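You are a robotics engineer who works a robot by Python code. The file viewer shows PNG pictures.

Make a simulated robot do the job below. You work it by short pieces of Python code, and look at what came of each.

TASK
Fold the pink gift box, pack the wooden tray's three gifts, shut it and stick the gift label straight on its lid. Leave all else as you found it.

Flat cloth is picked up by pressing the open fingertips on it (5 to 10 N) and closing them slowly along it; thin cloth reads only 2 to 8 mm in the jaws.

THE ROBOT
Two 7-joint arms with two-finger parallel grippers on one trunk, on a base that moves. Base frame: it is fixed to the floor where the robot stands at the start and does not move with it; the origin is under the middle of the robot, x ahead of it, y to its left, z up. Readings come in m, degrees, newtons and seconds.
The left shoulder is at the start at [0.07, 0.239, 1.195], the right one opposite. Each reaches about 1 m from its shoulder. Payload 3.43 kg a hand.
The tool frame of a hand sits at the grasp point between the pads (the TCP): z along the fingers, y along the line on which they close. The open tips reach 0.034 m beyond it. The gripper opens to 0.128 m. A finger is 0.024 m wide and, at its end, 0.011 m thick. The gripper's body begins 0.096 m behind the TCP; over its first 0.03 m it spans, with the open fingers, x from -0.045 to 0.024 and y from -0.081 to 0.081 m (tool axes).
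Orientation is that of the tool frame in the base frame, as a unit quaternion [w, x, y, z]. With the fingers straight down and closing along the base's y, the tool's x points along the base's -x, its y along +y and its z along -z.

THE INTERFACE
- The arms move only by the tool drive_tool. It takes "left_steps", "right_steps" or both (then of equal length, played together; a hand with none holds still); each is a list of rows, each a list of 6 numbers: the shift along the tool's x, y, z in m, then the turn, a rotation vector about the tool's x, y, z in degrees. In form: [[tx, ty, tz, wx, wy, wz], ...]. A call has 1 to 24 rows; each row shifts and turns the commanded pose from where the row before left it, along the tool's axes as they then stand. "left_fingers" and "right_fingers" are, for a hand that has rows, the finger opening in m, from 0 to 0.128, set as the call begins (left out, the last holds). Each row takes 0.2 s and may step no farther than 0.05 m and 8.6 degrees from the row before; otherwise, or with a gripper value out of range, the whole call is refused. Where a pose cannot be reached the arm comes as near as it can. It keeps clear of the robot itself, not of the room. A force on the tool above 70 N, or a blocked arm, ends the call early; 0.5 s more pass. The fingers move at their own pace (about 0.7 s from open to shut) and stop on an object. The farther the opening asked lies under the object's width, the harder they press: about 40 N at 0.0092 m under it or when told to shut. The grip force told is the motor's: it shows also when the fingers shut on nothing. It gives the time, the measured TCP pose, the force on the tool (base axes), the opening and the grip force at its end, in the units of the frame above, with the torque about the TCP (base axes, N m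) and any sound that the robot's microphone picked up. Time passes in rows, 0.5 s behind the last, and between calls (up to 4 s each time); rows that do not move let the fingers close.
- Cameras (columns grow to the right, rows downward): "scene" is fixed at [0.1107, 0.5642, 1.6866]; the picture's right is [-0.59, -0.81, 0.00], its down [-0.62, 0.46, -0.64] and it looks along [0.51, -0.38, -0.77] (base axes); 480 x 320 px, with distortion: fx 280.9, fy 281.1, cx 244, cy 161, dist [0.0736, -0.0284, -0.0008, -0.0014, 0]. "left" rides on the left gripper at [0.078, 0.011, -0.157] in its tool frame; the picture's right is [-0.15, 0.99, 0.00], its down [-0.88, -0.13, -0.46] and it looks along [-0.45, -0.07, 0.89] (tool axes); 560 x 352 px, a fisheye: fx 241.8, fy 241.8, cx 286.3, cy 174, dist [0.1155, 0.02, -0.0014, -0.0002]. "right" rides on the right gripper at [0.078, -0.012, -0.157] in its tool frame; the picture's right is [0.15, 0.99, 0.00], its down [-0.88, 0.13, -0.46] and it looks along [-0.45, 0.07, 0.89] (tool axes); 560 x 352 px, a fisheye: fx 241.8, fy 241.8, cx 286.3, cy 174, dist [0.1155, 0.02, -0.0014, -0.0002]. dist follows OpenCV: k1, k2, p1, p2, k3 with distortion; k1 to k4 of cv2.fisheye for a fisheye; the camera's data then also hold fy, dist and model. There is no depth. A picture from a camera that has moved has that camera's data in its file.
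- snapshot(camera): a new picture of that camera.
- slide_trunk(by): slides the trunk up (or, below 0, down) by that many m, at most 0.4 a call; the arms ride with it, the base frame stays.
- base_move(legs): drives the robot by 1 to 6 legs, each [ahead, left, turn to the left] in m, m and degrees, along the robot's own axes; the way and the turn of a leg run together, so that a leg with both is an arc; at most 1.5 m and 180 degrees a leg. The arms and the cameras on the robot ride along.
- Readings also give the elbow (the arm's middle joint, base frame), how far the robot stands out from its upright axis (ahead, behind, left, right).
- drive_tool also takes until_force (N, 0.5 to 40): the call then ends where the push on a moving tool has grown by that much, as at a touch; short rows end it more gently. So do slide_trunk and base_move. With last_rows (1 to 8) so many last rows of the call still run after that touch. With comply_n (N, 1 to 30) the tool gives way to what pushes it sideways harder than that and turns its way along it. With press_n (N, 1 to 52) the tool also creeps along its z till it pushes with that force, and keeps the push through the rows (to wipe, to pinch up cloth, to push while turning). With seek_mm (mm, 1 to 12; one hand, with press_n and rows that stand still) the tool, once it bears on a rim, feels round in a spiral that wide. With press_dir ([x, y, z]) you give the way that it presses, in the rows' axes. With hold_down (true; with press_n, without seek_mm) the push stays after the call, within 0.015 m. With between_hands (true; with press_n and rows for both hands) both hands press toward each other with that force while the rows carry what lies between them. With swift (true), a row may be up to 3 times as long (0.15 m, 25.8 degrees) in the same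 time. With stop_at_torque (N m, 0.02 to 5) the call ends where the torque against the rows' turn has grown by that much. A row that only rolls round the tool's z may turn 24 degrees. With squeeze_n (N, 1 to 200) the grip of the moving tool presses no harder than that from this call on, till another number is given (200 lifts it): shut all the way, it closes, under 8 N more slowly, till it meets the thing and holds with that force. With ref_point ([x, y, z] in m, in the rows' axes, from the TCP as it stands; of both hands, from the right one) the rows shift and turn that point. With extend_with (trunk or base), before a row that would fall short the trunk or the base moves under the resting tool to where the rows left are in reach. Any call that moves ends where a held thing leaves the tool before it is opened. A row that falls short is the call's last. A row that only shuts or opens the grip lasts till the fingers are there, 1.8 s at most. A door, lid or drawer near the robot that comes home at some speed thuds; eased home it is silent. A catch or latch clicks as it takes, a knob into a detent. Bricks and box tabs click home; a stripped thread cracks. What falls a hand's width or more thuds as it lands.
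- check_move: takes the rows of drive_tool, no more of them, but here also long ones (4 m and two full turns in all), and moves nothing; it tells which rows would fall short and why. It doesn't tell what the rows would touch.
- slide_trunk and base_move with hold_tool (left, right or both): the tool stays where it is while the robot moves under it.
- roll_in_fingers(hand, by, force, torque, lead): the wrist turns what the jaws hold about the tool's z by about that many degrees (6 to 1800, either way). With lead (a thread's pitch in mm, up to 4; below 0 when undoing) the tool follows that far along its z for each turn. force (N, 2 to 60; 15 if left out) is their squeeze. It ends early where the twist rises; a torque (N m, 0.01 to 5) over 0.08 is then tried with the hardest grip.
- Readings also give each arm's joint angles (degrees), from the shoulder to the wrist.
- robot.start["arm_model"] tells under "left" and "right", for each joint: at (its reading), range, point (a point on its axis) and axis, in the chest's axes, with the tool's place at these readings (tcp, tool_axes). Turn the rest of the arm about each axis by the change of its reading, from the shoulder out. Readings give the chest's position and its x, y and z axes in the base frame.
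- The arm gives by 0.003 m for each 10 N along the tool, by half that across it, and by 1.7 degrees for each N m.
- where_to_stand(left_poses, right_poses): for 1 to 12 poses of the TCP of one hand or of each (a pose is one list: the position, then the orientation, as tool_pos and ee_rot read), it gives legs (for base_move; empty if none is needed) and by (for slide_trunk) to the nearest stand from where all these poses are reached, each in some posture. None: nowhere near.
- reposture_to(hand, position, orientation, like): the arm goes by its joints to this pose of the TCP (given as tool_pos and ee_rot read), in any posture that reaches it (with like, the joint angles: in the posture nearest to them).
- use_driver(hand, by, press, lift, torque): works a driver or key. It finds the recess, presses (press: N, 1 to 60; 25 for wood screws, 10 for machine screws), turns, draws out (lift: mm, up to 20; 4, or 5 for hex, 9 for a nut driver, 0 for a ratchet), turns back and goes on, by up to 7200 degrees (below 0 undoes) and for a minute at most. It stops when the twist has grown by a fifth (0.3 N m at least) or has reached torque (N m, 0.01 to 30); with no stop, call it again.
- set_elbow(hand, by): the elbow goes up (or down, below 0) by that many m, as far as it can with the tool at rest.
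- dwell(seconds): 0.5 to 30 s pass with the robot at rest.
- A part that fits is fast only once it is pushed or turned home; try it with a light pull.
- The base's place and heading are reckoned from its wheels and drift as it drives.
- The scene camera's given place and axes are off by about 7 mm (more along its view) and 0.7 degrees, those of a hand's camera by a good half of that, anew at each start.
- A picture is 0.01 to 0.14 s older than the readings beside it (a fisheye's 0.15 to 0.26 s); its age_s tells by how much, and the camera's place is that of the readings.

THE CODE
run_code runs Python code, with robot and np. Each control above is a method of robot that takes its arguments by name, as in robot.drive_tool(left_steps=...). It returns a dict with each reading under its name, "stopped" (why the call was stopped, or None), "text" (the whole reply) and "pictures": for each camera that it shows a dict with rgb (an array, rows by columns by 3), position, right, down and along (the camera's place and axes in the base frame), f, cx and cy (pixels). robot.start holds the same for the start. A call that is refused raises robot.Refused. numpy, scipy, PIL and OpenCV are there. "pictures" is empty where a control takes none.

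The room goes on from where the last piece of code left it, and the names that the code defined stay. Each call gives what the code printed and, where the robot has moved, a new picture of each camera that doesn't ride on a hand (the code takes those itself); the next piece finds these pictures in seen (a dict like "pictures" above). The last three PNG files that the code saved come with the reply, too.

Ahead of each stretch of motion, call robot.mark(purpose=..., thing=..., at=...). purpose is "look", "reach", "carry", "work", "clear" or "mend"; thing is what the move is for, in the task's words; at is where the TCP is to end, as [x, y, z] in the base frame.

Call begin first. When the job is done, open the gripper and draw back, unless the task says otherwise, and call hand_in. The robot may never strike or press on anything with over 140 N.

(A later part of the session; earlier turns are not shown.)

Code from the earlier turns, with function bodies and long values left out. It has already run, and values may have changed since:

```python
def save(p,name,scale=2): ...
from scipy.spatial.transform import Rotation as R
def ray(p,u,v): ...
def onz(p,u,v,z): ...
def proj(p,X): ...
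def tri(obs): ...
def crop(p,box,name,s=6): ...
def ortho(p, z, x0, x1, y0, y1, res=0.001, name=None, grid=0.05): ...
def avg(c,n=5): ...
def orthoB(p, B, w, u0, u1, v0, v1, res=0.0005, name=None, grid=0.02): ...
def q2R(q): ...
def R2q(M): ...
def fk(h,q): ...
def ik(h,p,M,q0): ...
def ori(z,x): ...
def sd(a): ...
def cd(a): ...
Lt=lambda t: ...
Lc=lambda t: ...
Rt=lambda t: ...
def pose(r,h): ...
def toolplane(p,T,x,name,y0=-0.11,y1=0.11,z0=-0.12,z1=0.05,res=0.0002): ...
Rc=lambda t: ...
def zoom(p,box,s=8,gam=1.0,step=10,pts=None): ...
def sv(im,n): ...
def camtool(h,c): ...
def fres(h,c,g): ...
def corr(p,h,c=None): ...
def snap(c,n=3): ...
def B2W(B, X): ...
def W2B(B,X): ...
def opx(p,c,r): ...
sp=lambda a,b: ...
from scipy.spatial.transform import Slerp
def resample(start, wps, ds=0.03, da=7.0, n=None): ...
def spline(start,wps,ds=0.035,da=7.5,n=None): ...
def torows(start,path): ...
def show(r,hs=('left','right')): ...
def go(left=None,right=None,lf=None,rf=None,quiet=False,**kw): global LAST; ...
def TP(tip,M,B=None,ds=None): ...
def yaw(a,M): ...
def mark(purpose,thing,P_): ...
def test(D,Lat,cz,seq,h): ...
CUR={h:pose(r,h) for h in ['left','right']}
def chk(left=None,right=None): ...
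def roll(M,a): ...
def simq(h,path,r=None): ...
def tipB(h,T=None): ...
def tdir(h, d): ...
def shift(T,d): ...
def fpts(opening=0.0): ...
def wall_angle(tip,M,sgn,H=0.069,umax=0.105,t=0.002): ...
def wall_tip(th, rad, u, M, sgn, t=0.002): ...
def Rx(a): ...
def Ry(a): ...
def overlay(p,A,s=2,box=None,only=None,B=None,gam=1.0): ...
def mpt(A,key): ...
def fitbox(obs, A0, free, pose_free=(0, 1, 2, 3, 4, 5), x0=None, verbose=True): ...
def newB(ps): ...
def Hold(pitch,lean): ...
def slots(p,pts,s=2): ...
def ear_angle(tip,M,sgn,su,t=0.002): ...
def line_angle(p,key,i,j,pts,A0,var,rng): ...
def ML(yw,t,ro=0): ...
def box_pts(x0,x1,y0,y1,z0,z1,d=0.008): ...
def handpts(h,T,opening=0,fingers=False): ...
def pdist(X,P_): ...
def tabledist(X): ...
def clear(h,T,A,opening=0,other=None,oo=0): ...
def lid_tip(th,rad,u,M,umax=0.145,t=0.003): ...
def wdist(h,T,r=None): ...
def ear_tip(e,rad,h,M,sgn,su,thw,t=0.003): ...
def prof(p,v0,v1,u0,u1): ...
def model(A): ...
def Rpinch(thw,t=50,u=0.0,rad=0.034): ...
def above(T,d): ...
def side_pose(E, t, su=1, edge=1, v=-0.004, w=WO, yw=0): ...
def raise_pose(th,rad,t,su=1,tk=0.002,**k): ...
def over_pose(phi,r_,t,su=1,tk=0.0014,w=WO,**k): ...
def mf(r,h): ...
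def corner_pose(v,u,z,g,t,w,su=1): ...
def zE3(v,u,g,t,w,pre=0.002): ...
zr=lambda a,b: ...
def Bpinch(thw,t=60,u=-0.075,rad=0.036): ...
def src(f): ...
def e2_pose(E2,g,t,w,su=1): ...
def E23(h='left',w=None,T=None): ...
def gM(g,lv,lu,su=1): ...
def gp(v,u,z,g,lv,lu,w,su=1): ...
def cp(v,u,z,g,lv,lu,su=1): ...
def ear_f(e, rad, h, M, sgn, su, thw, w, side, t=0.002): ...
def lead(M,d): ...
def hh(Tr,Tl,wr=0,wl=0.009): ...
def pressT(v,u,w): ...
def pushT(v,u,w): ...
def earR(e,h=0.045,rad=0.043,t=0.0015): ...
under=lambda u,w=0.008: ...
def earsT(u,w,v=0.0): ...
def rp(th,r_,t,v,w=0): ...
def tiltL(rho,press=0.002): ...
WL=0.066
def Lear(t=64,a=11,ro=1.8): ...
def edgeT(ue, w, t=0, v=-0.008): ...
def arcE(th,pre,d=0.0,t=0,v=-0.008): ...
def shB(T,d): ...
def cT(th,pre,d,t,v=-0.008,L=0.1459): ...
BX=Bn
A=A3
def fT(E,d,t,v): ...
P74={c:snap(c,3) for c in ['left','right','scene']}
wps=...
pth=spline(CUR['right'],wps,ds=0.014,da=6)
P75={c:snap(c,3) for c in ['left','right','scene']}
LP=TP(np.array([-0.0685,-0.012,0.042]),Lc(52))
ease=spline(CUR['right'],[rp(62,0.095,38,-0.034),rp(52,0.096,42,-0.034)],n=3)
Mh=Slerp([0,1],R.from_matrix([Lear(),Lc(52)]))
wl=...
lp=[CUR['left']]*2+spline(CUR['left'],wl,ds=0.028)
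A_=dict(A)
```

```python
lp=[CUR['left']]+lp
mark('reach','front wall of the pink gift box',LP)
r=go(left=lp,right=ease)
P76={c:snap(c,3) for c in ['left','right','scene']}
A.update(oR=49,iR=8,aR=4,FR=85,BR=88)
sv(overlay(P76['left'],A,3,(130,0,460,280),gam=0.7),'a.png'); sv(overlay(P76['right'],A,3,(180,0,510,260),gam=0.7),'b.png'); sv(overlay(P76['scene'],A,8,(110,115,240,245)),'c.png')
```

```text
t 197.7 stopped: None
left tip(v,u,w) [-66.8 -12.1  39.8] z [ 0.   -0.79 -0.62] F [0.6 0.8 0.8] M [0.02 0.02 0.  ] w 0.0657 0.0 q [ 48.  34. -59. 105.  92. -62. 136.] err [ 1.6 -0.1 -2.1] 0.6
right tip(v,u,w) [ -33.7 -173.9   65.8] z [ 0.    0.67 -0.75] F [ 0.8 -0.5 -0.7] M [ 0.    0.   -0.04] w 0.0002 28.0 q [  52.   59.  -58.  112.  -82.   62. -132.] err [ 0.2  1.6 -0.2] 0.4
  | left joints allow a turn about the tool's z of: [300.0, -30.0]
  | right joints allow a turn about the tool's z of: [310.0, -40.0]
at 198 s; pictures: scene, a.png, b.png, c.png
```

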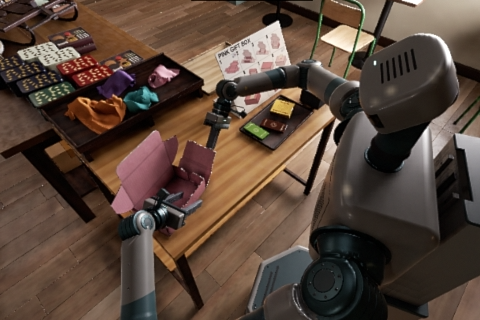

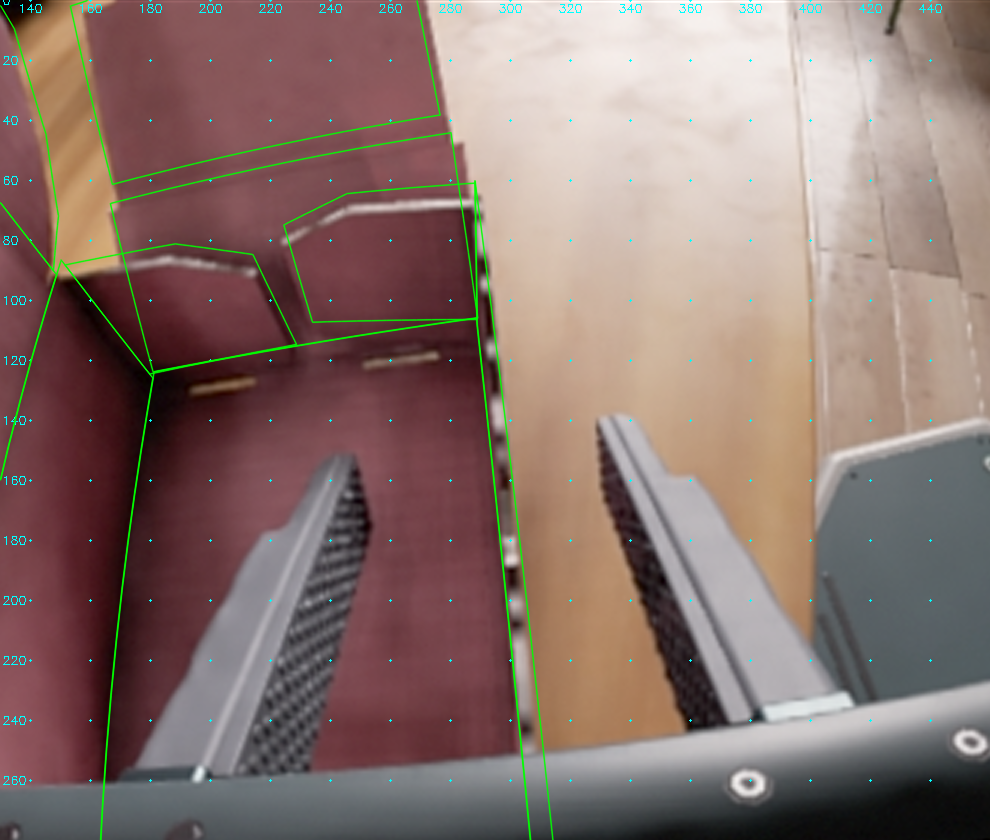

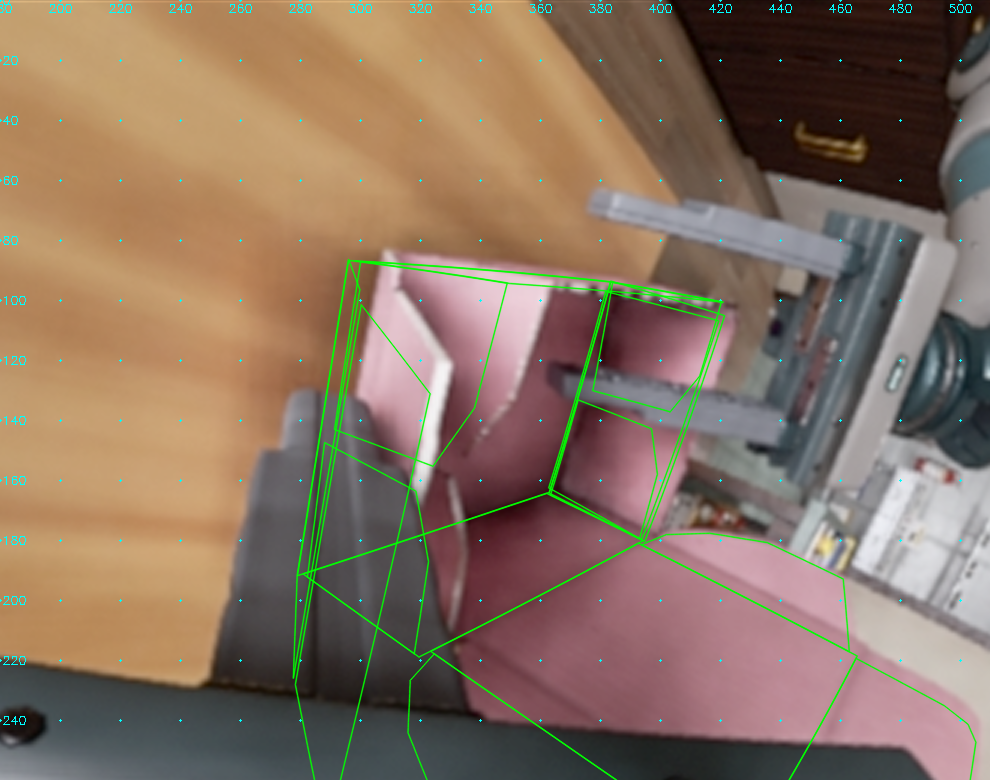

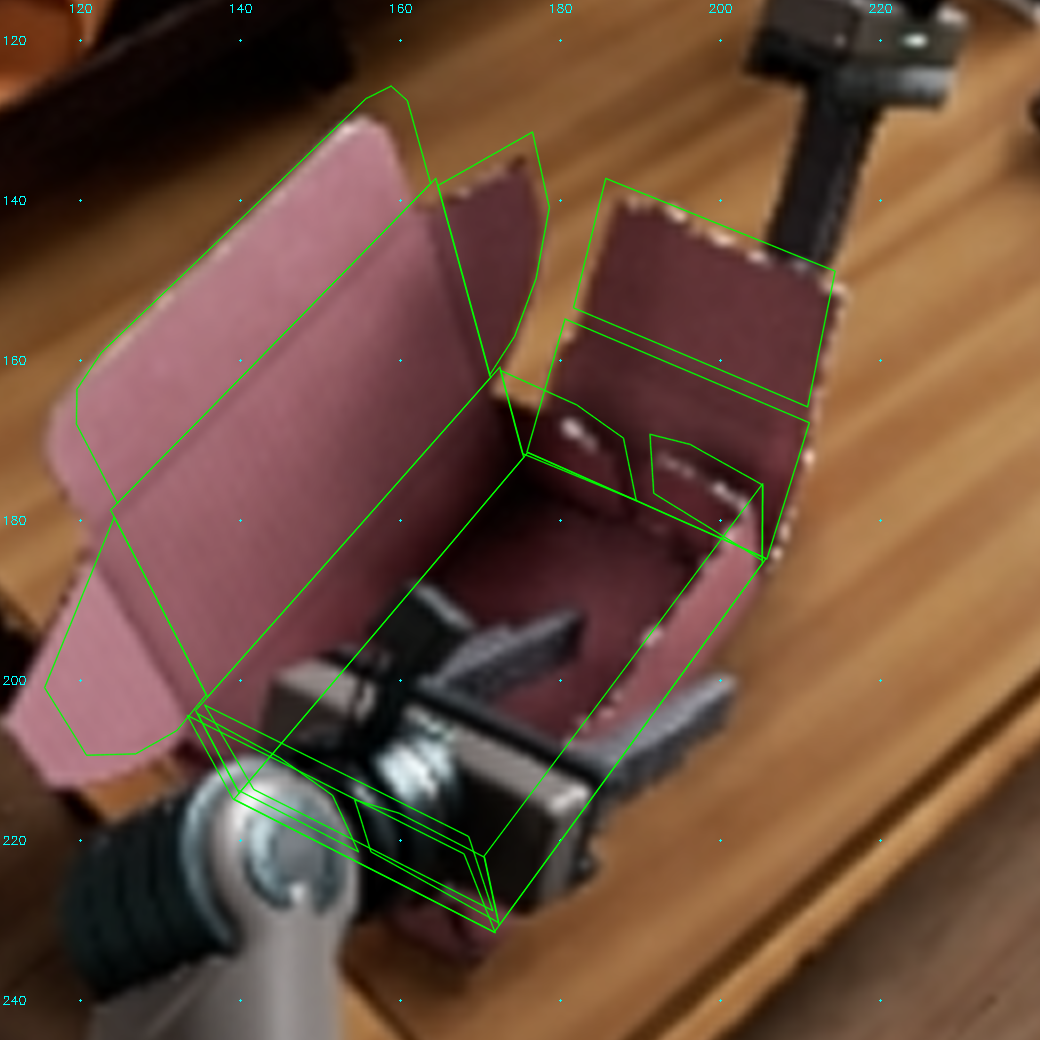

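```python
sv(zoom(P76['left'],(140,0,320,150),6,0.6),'a.png'); sv(zoom(P76['right'],(285,70,485,240),5,0.7),'b.png')
```

```text
at 198 s; pictures: a.png, b.png
```

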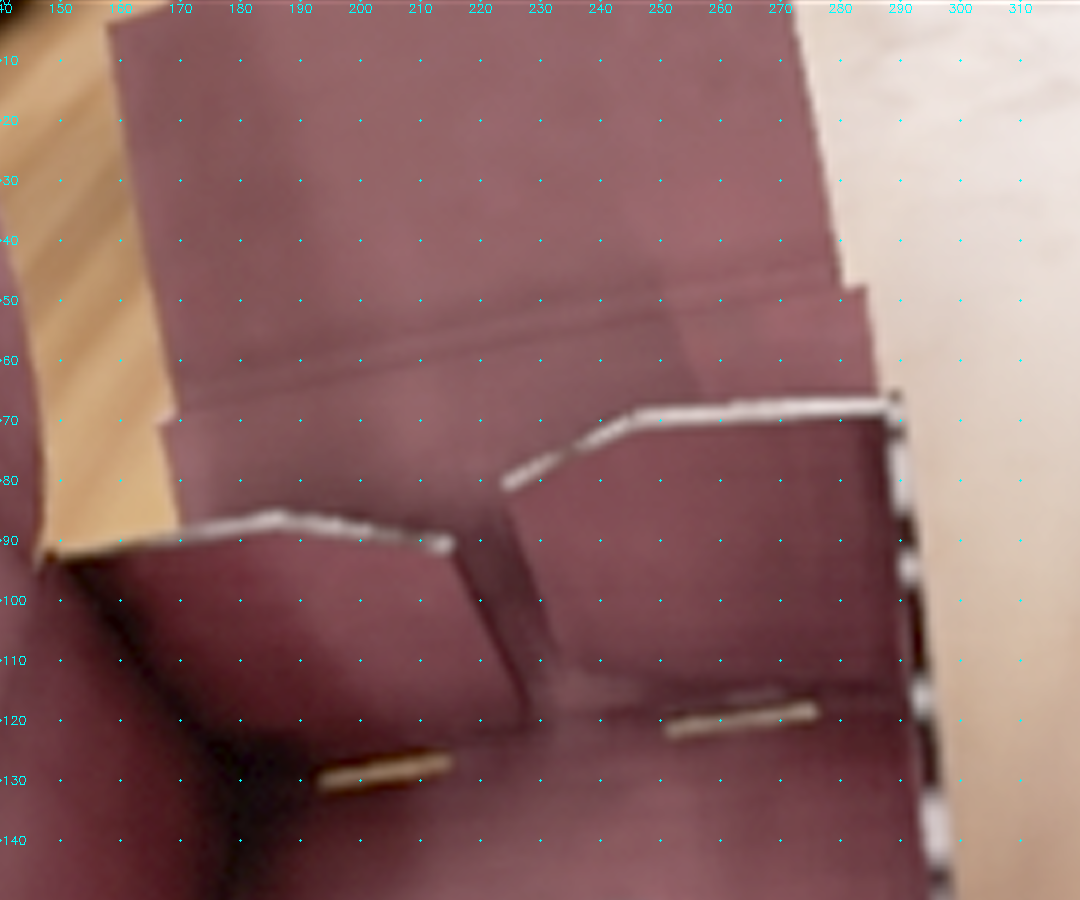

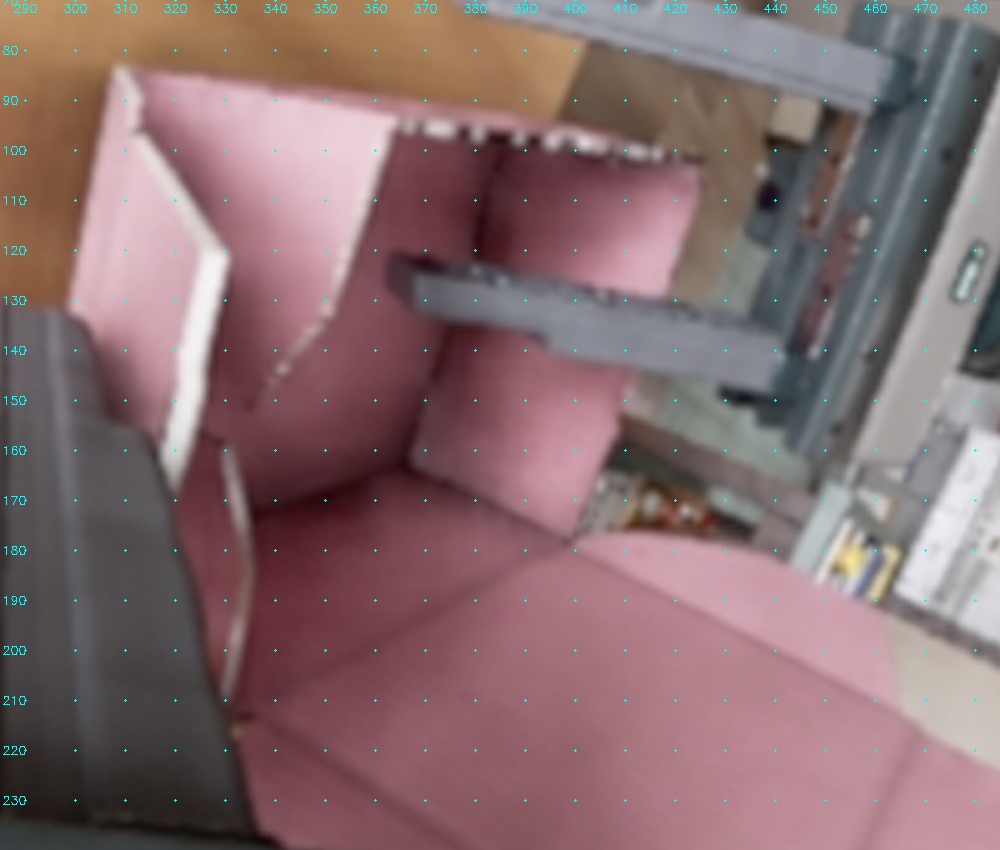

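```python
pr,pl,ps_=P76['right'],P76['left'],P76['scene']
obs=[(pl,('iR',2),158,4),(pl,('oR',3),284,47.8),(pl,('oR',2),166.8,70.3),(pl,(-0.0505,-0.1005,0),276,118.3),(pl,(-0.0225,-0.1005,0),251,121.7),(pl,(0.0225,-0.1005,0),215,127),(pl,(0.0505,-0.1005,0),193.3,130.2),
(pl,('FR',2),224.3,80.8),(pl,('FR',3),246,69.6),(pl,('FR',4),289,67.5),(pl,('BR',2),214.8,90.8),(pl,('BR',3),187,86.3),(pl,('BR',4),148,92.5),
(pr,('iR',3),328,120),(pr,('oR',3),309.5,84),(pr,('FR',2),334,153),(pr,('FR',3),350.5,133.5),(pr,('FR',4),364,94),(pr,('BR',2),330,159),(pr,('BR',3),334,185),(pr,('BR',4),330,212),(pr,(0.067,0.0988,0),366.5,163),(pr,(0.067,0.099,0.0705),399.5,178),(pr,('lid',2),468.5,217)]
ps,A3=fitbox(obs,A,['oR','iR','FR','BR','F','B'],(0,1,2,3,4,5))
ps,A3=fitbox(obs,A,['oR','iR','FR','BR','F','B'],(0,1,5))
Bn=newB(ps)
sv(overlay(pl,A3,6,(140,0,320,150),B=Bn,gam=0.7),'a.png'); sv(overlay(pr,A3,5,(285,70,485,240),B=Bn,gam=0.7),'b.png'); sv(overlay(ps_,A3,8,(105,115,235,245),B=Bn),'c.png')
```

```text
pose [-2.2 14.   4.2 -0.7 -0.  -0.9] {'oR': 42.9, 'iR': 9.2, 'FR': 83.0, 'BR': 87.3, 'F': 85.9, 'B': 90.6} res [-0.2 -0.1  0.9  0.5  1.6  0.4  0.9 -0.1  1.3 -0.2 -0.4  0.1 -0.7  0.4
  0.3 -0.4 -0.1  0.5  1.7 -0.5 -0.4 -1.1  0.2 -0.1  0.7  1.  -0.1  0.
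  0.2  7.3  0.6 -0.2 -0.7  0.9 -1.   0.6  1.   1.4  0.9 -1.5 -0.6  2.
 -0.2  0.5 -0.9  1.4  0.6 -1. ]
pose [-1.9  9.9  0.   0.   0.  -0.6] {'oR': 49.3, 'iR': 3.0, 'FR': 85.3, 'BR': 90.1, 'F': 85.5, 'B': 89.8} res [-1.3  1.3  0.   1.5  0.8  1.8  0.7 -0.1  1.8 -0.2  0.9  0.1  1.1  0.5
  1.4  1.8  0.9  2.4  1.5  0.4 -0.1  1.2  1.1  1.7  3.1  1.7 -0.3  1.9
  0.1  8.5 -4.5 -1.1 -6.8 -0.1 -8.5 -0.7 -3.3  1.3 -4.2 -1.6 -6.7  2.
 -2.4  0.1 -3.4  1.1 -2.7  0.9]
at 198 s; pictures: a.png, b.png, c.png
```

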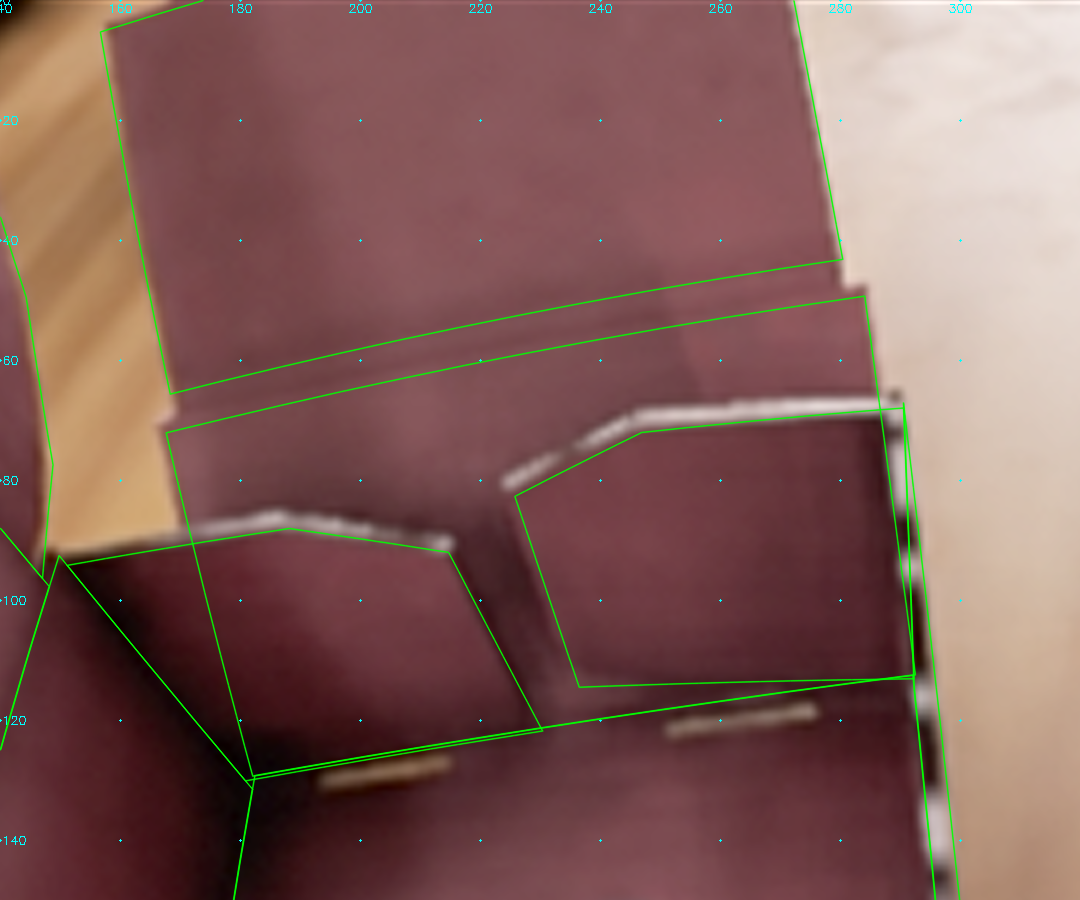

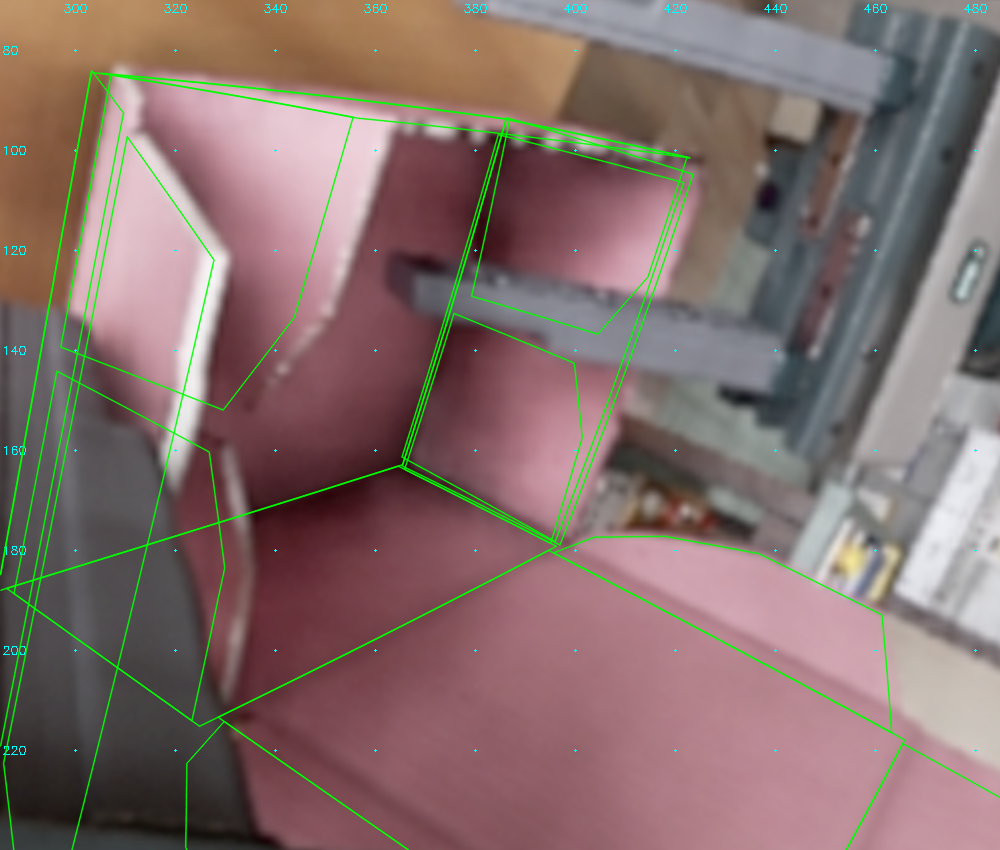

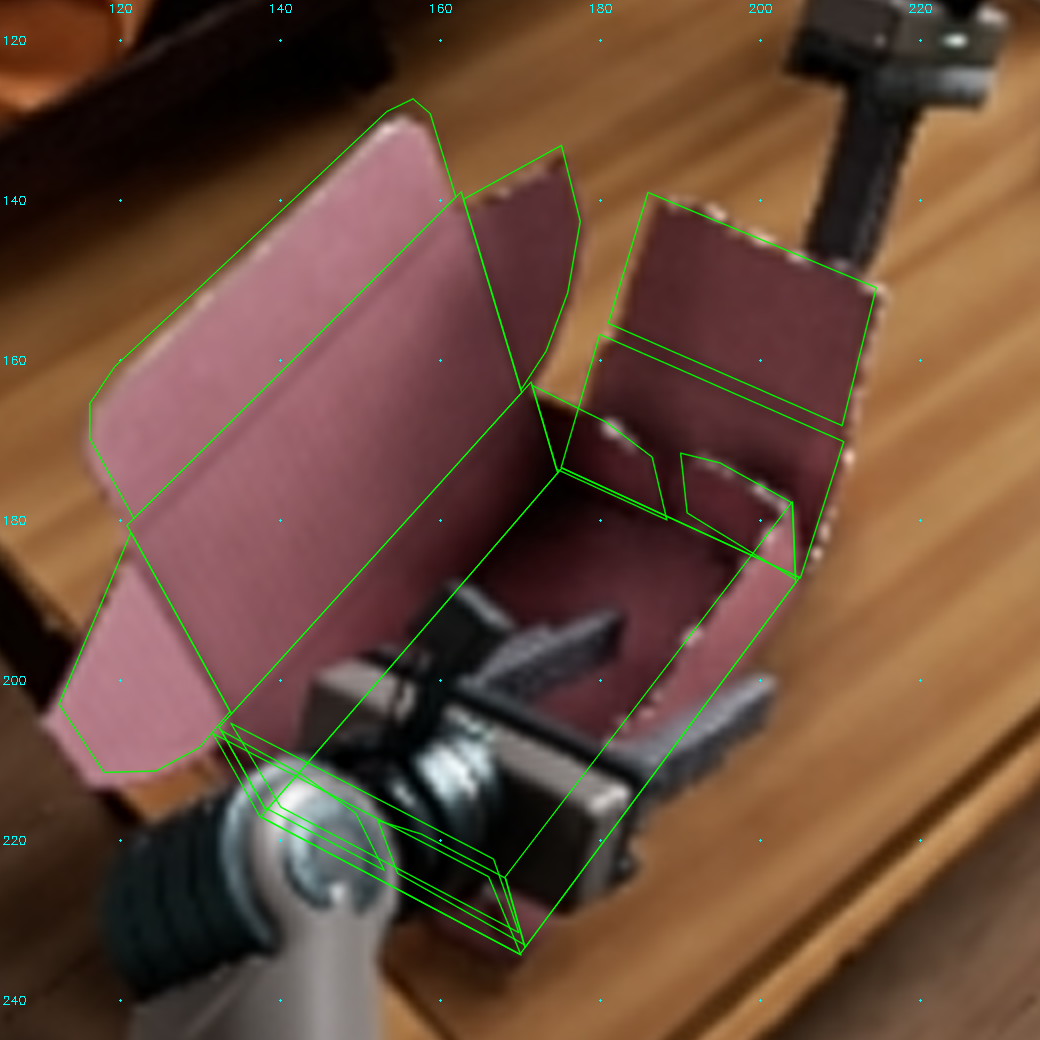

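```python
BXo=BX
L1=shB(CUR['left'],[0,-0.030,-0.001]); L1=(L1[0],L1[1]); L2=shB(L1,[0,0,-0.002])
lp=[CUR['left']]*3+spline(CUR['left'],[L1],n=4)+[L2,L2]
BX=newB([1.7,13.5-30,0,0,0,0])
rt=rp(76,0.100,32,-0.034)
pth=[CUR['right']]*3+spline(CUR['right'],[rt],n=5)
mark('work','front wall and right side flap of the pink gift box',rt)
r=go(left=lp,right=pth,lf=0.0)
P77={c:snap(c,3) for c in ['left','right','scene']}
A.update(oR=74,iR=10,aR=5,FR=88,BR=89,F=90,B=90)
sv(overlay(P77['left'],A,6,(130,0,320,150),gam=0.6),'a.png'); sv(overlay(P77['right'],A,4,(240,50,510,260),gam=0.7),'b.png'); sv(overlay(P77['scene'],A,8,(110,115,240,245)),'c.png')
```

```text
t 201.7 stopped: None
left tip(v,u,w) [-67.7 -21.6  41.1] z [ 0.01 -0.79 -0.62] F [0.1 5.3 7.2] M [ 0.46 -0.11  0.05] w 0.0026 38.8 q [ 48.  31. -60. 105.  89. -61. 140.] err [2.2 3.8 2.2] 0.8
right tip(v,u,w) [ -33.9 -142.9   89.8] z [ 0.    0.53 -0.85] F [ 1.4 -2.4  1.8] M [-0.11  0.02 -0.01] w 0.0002 28.3 q [  60.   54.  -61.  115.  -89.   72. -119.] err [-0.  -0.8  0.3] 0.4
  | left joints allow a turn about the tool's z of: [310.0, -30.0]
  | right joints allow a turn about the tool's z of: [290.0, -50.0]
at 202 s; pictures: scene, a.png, b.png, c.png
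```

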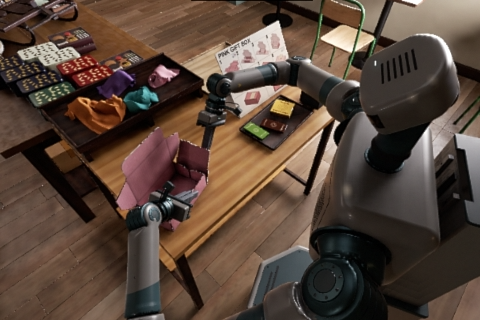

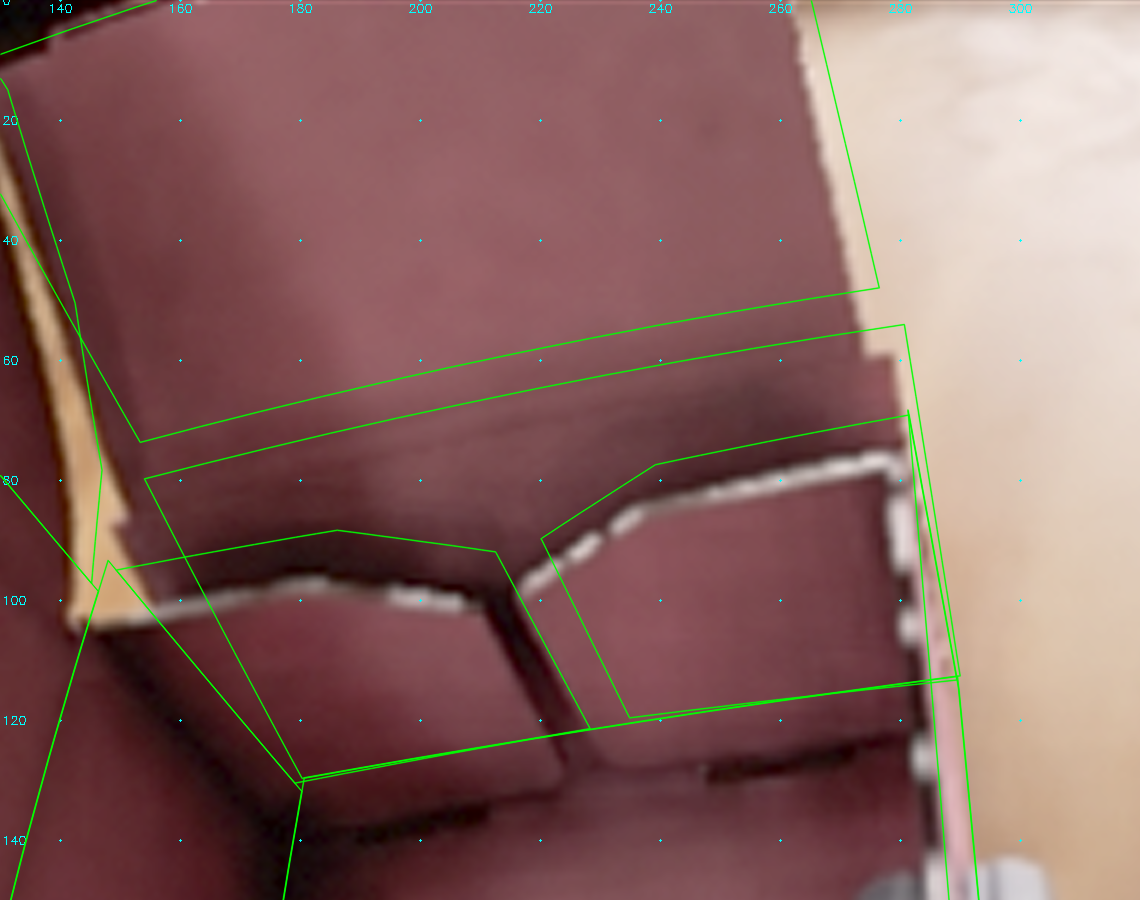

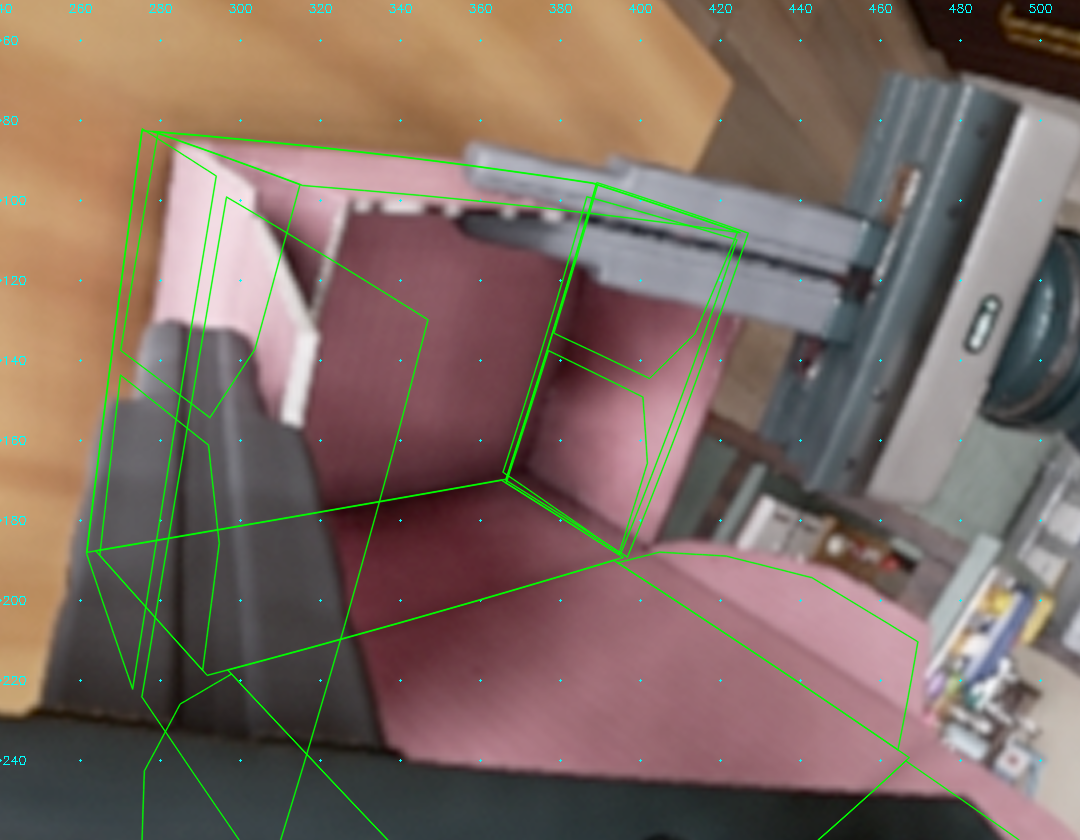

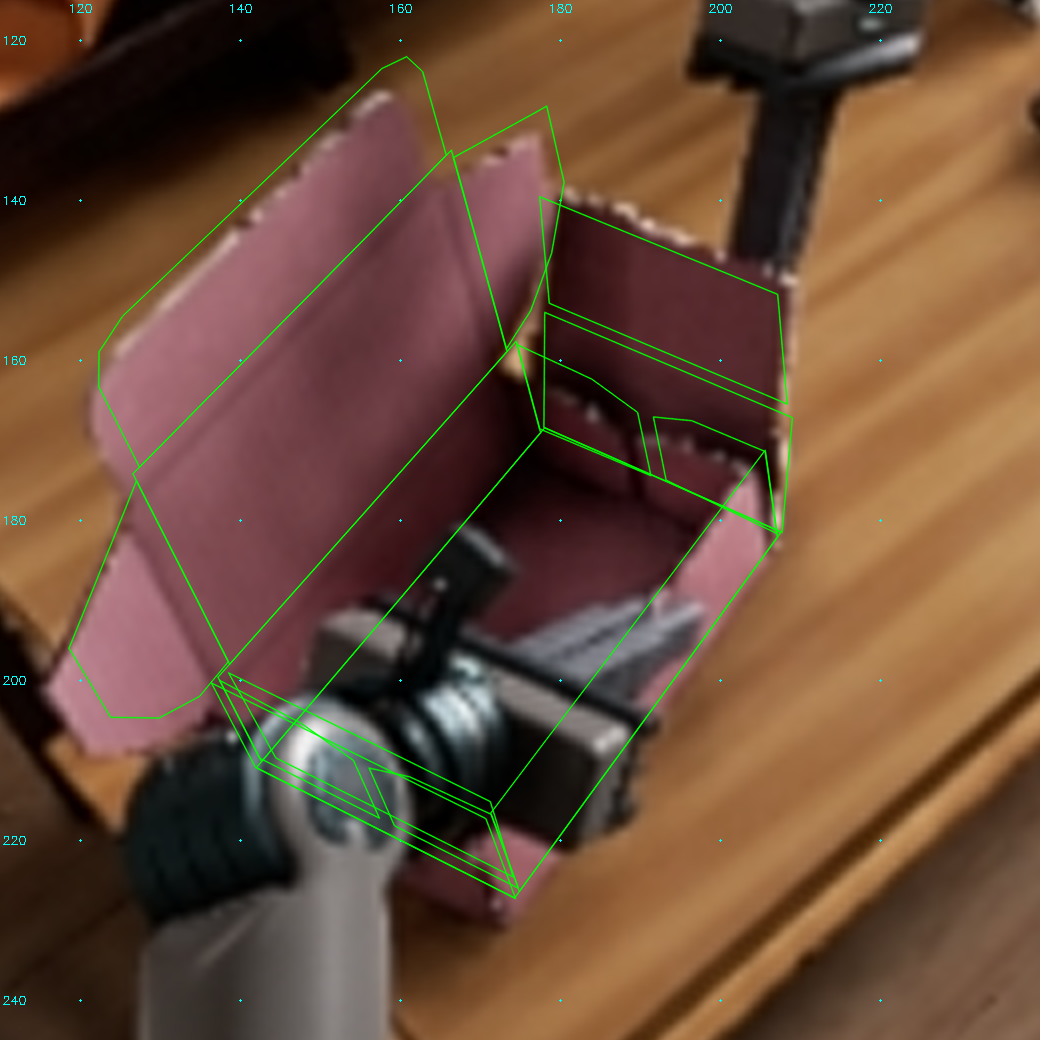

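```python
pr,pl,ps_=P77['right'],P77['left'],P77['scene']
obs=[(pl,('oR',3),278.5,59.2),(pl,('oR',2),148.7,87.3),(pl,(-0.0505,-0.1005,0),272,125.7),(pl,(-0.0225,-0.1005,0),247.5,129.2),(pl,(0.0225,-0.1005,0),211,135.7),
(pl,('FR',2),217,98),(pl,('FR',3),237,84.8),(pl,('FR',4),279.5,76.5),(pl,('BR',2),210,101),(pl,('BR',3),182,97),(pl,('BR',4),143,103.8),(pl,('BR',1),224.5,131),
(pr,('iR',3),317.5,132.5),(pr,('oR',3),302.5,97),(pr,('oR',0),283,86.5),(pr,('FR',4),327,101.5),(pr,(0.067,0.0988,0),369.5,168.5),(pr,(0.067,0.099,0.0705),402,187),(pr,('lid',2),472.5,233),
(ps_,('iR',3),209,150),(ps_,('iR',2),179.5,138.5),(ps_,('F',1),172.5,230.5)]
ps,A3=fitbox(obs,A,['oR','iR','FR','BR','F','B'],(0,1,2,3,4,5))
ps6=ps
ps,A3=fitbox(obs,A,['oR','iR','FR','BR','F','B'],(0,1,5))
Bn=newB(ps)
sv(overlay(pl,A3,6,(130,0,320,150),B=Bn,gam=0.6),'a.png'); sv(overlay(pr,A3,4,(240,50,510,260),B=Bn,gam=0.7),'b.png'); sv(overlay(ps_,A3,8,(110,115,240,245),B=Bn),'c.png')
```

```text
pose [ 0.4 12.6  1.3 -0.5 -0.2  1.2] {'oR': 71.5, 'iR': -10.7, 'FR': 87.7, 'BR': 89.3, 'F': 89.8, 'B': 90.9} res [-0.4 -0.2 -0.2 -0.5  0.2  0.1  0.3  0.3 -0.7  0.1 -0.9 -0.4 -1.3  0.3
  0.  -0.1 -0.7  0.2 -0.1  0.7  0.6  0.6  0.8 -0.9  0.1 -0.9  0.1  0.9
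  1.6 -1.2 -1.4 -2.1  0.1 -0.2 -1.5  0.1  0.6  0.2  0.  -0.5 -0.2 -0.6
  0.8 -1.2]
pose [ 0.5 11.5  0.   0.   0.   1.3] {'oR': 73.2, 'iR': -11.3, 'FR': 87.4, 'BR': 88.9, 'F': 89.6, 'B': 90.9} res [-0.8  1.3  0.2  1.3  0.2  0.3  0.5  0.6 -0.2  0.4 -0.3 -0.4 -0.9  0.5
 -0.1  0.3 -0.1  0.3  0.8  0.9  1.9  1.   1.2 -0.9 -0.  -0.3 -0.8  1.2
 -0.3 -1.2 -4.3 -2.4 -0.5 -0.3 -2.3  0.2 -0.5  0.7 -0.3 -0.2 -0.5 -0.1
  1.  -1.5]
at 202 s; pictures: a.png, b.png, c.png
```

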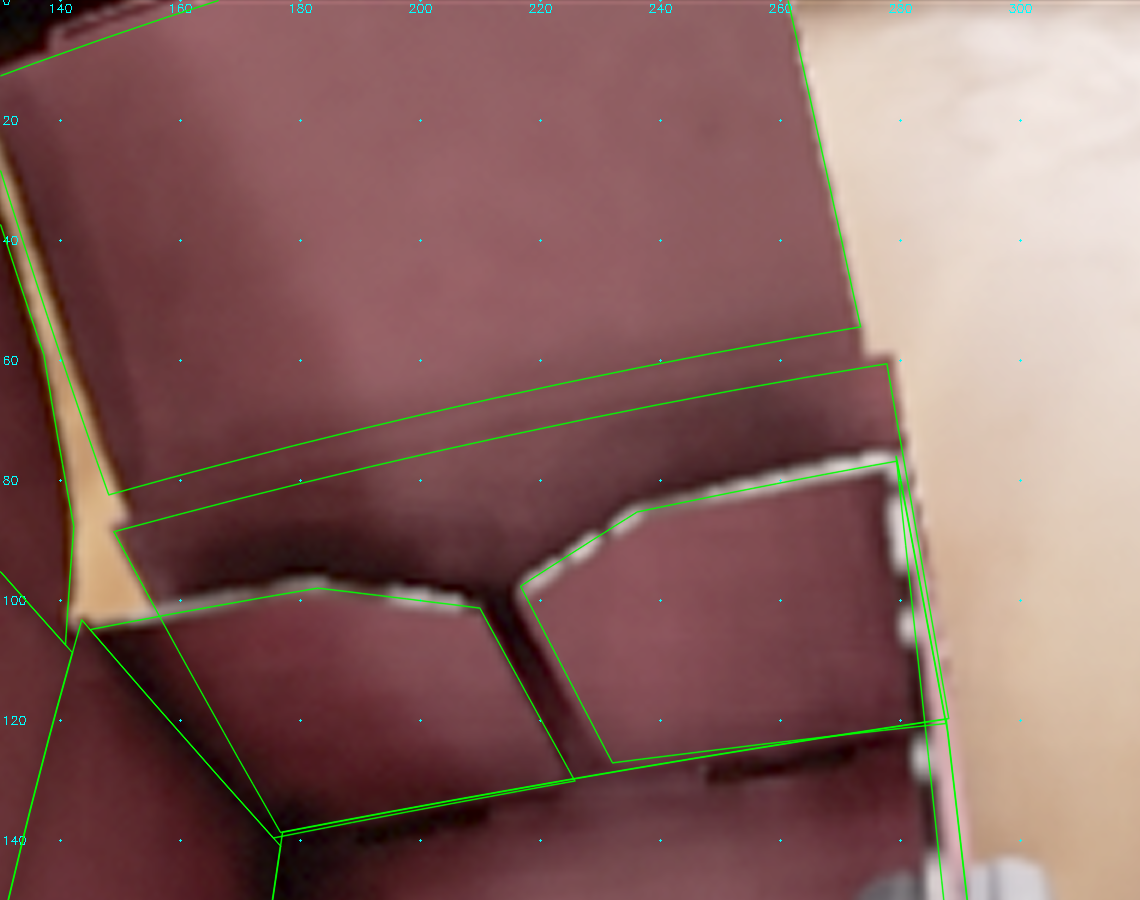

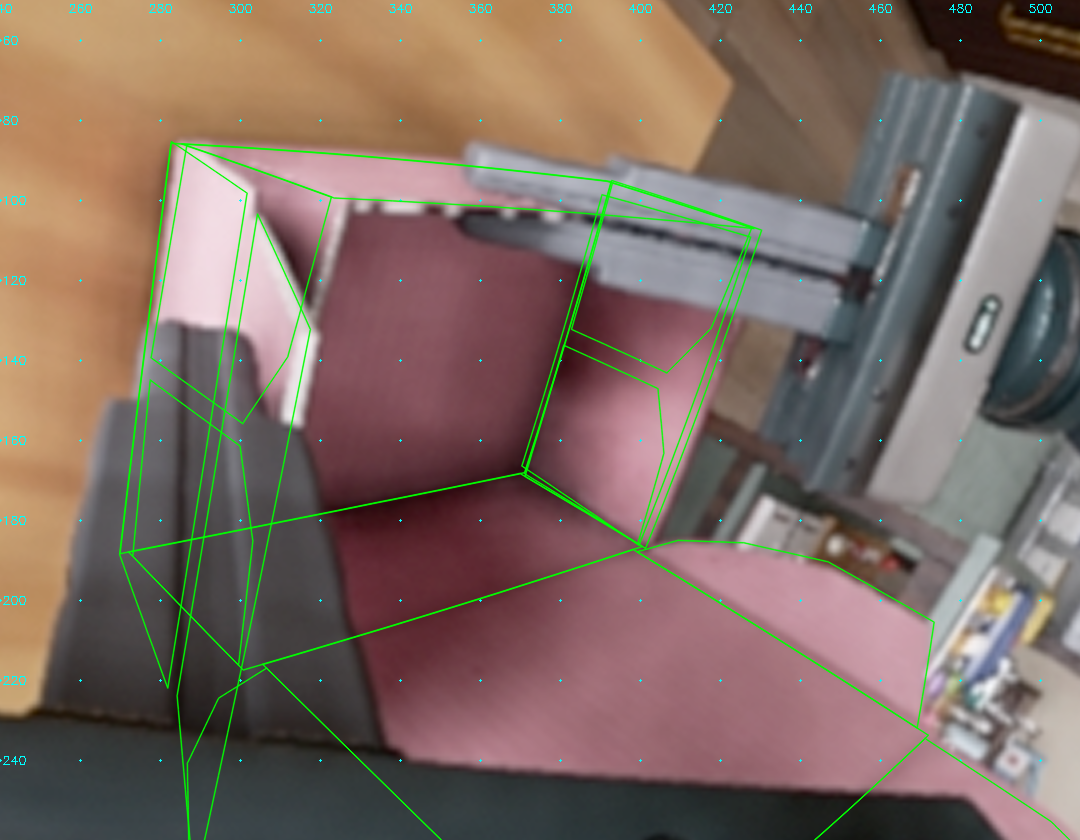

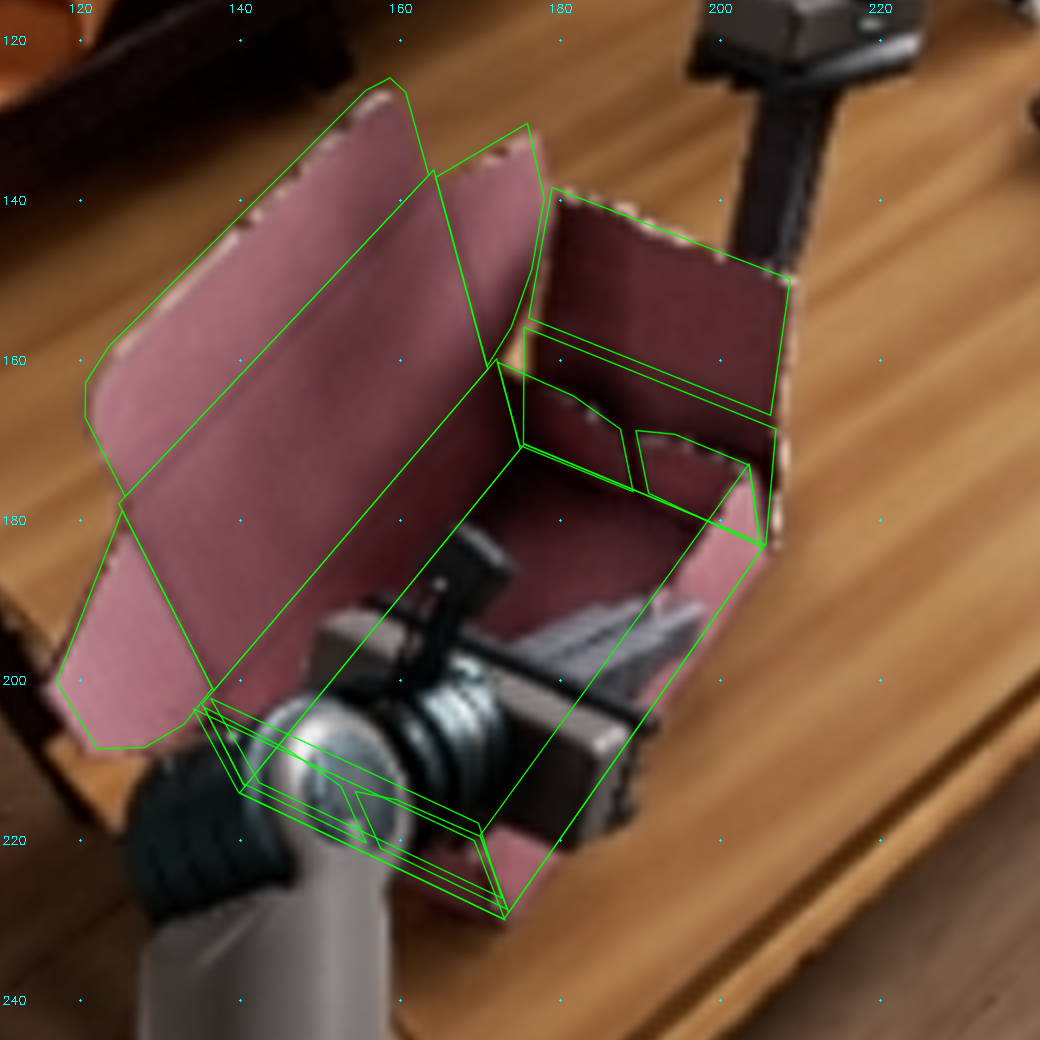

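```python
BX=newB([0.5,12.0,0,0,0,1.25]); A=A3; A['aR']=A['iR']/2
W2=0.038
wps=[rp(84,0.104,32,-0.034,w=W2)]
for phi,r_,t in [(15,0.028,30),(38,0.028,28),(62,0.0275,25),(90,0.027,22),(115,0.029,18),(135,0.038,12),(150,0.051,4)]:
    T,E2,E3=over_pose(phi,r_,t,su=-1,w=W2,v=-0.034); wps.append(T); print(phi,np.round(E2*1000,1),np.round(E3*1000,1),np.round(tipB('right',T)*1000,1))
pth=spline(CUR['right'],wps,ds=0.012,da=6)
print(len(pth),np.round(tipB('right')*1000,1),np.round(tipB('right',pth[0])*1000,1)); chk(right=pth)
mark('work','right inner wall of the pink gift box',pth[-1])
r=go(right=pth,rf=W2); show(r,['left'])
P78={c:snap(c,3) for c in ['left','right','scene']}
A.update(oR=90,iR=150,aR=80,FR=90,BR=90)
sv(overlay(P78['left'],A,6,(130,20,320,190),gam=0.6),'a.png'); sv(overlay(P78['right'],A,4,(200,50,470,260),gam=0.7),'b.png'); sv(zoom(P78['left'],(130,20,320,190),6,0.5),'c.png')
```

```text
15 [107.7 105.6] [140.6  86.6] [ -34.  -124.2   96.1]
38 [ 92.1 101.5] [125.7  83.7] [ -34.  -108.9   92.6]
62 [80.  89.9] [114.5  73.8] [-34.  -97.3  81.9]
90 [75.1 75.6] [110.3  61.4] [-34.  -92.7  68.5]
115 [74.2 62. ] [110.4  50.3] [-34.  -92.3  56.2]
135 [72.7 46. ] [109.8  38.1] [-34.  -91.3  42.1]
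150 [73.5 27.6] [111.4  24.9] [-34.  -92.5  26.3]
11 [ -37.9 -153.2   89.6] [ -33.6 -143.9   86.2]
every row is in reach
t 204.6 stopped: stopped in row 11 (right hand): the force on the tool passed its limit at 73 N (the readings are from after the stop); the commanded pose is now the measured one
right tip(v,u,w) [-30.9 -90.1  62.8] z [ 0.01  0.14 -0.99] F [-1.5 -3.4  8.9] M [0.06 0.08 0.04] w 0.0379 0.1 q [  72.   34.  -75.  109. -102.   92. -102.] err [ 2.9  0.1 36.3] 3.9
  | right joints allow a turn about the tool's z of: [280.0, -70.0]
  | stops so far: 1, the hardest at 73 N
  | stopped in row 11 (right hand): the force on the tool passed its limit at 73 N (the readings are from after the stop); the commanded pose is now the measured one
t 204.6 stopped: stopped in row 11 (right hand): the force on the tool passed its limit at 73 N (the readings are from after the stop); the commanded pose is now the measured one
left tip(v,u,w) [-66.4 -32.7  39.9] z [-0.01 -0.78 -0.63] F [-1.5 -0.1  6. ] M [0.19 0.04 0.15] w 0.0026 39.1 q [ 49.  31. -60. 104.  89. -61. 140.] err [4.9 3.  1.3] 1.0
  | right joints allow a turn about the tool's z of: [280.0, -70.0]
  | stops so far: 1, the hardest at 73 N
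  | stopped in row 11 (right hand): the force on the tool passed its limit at 73 N (the readings are from after the stop); the commanded pose is now the measured one
at 205 s; hardest force stop 73 N; pictures: scene, a.png, b.png, c.png
```

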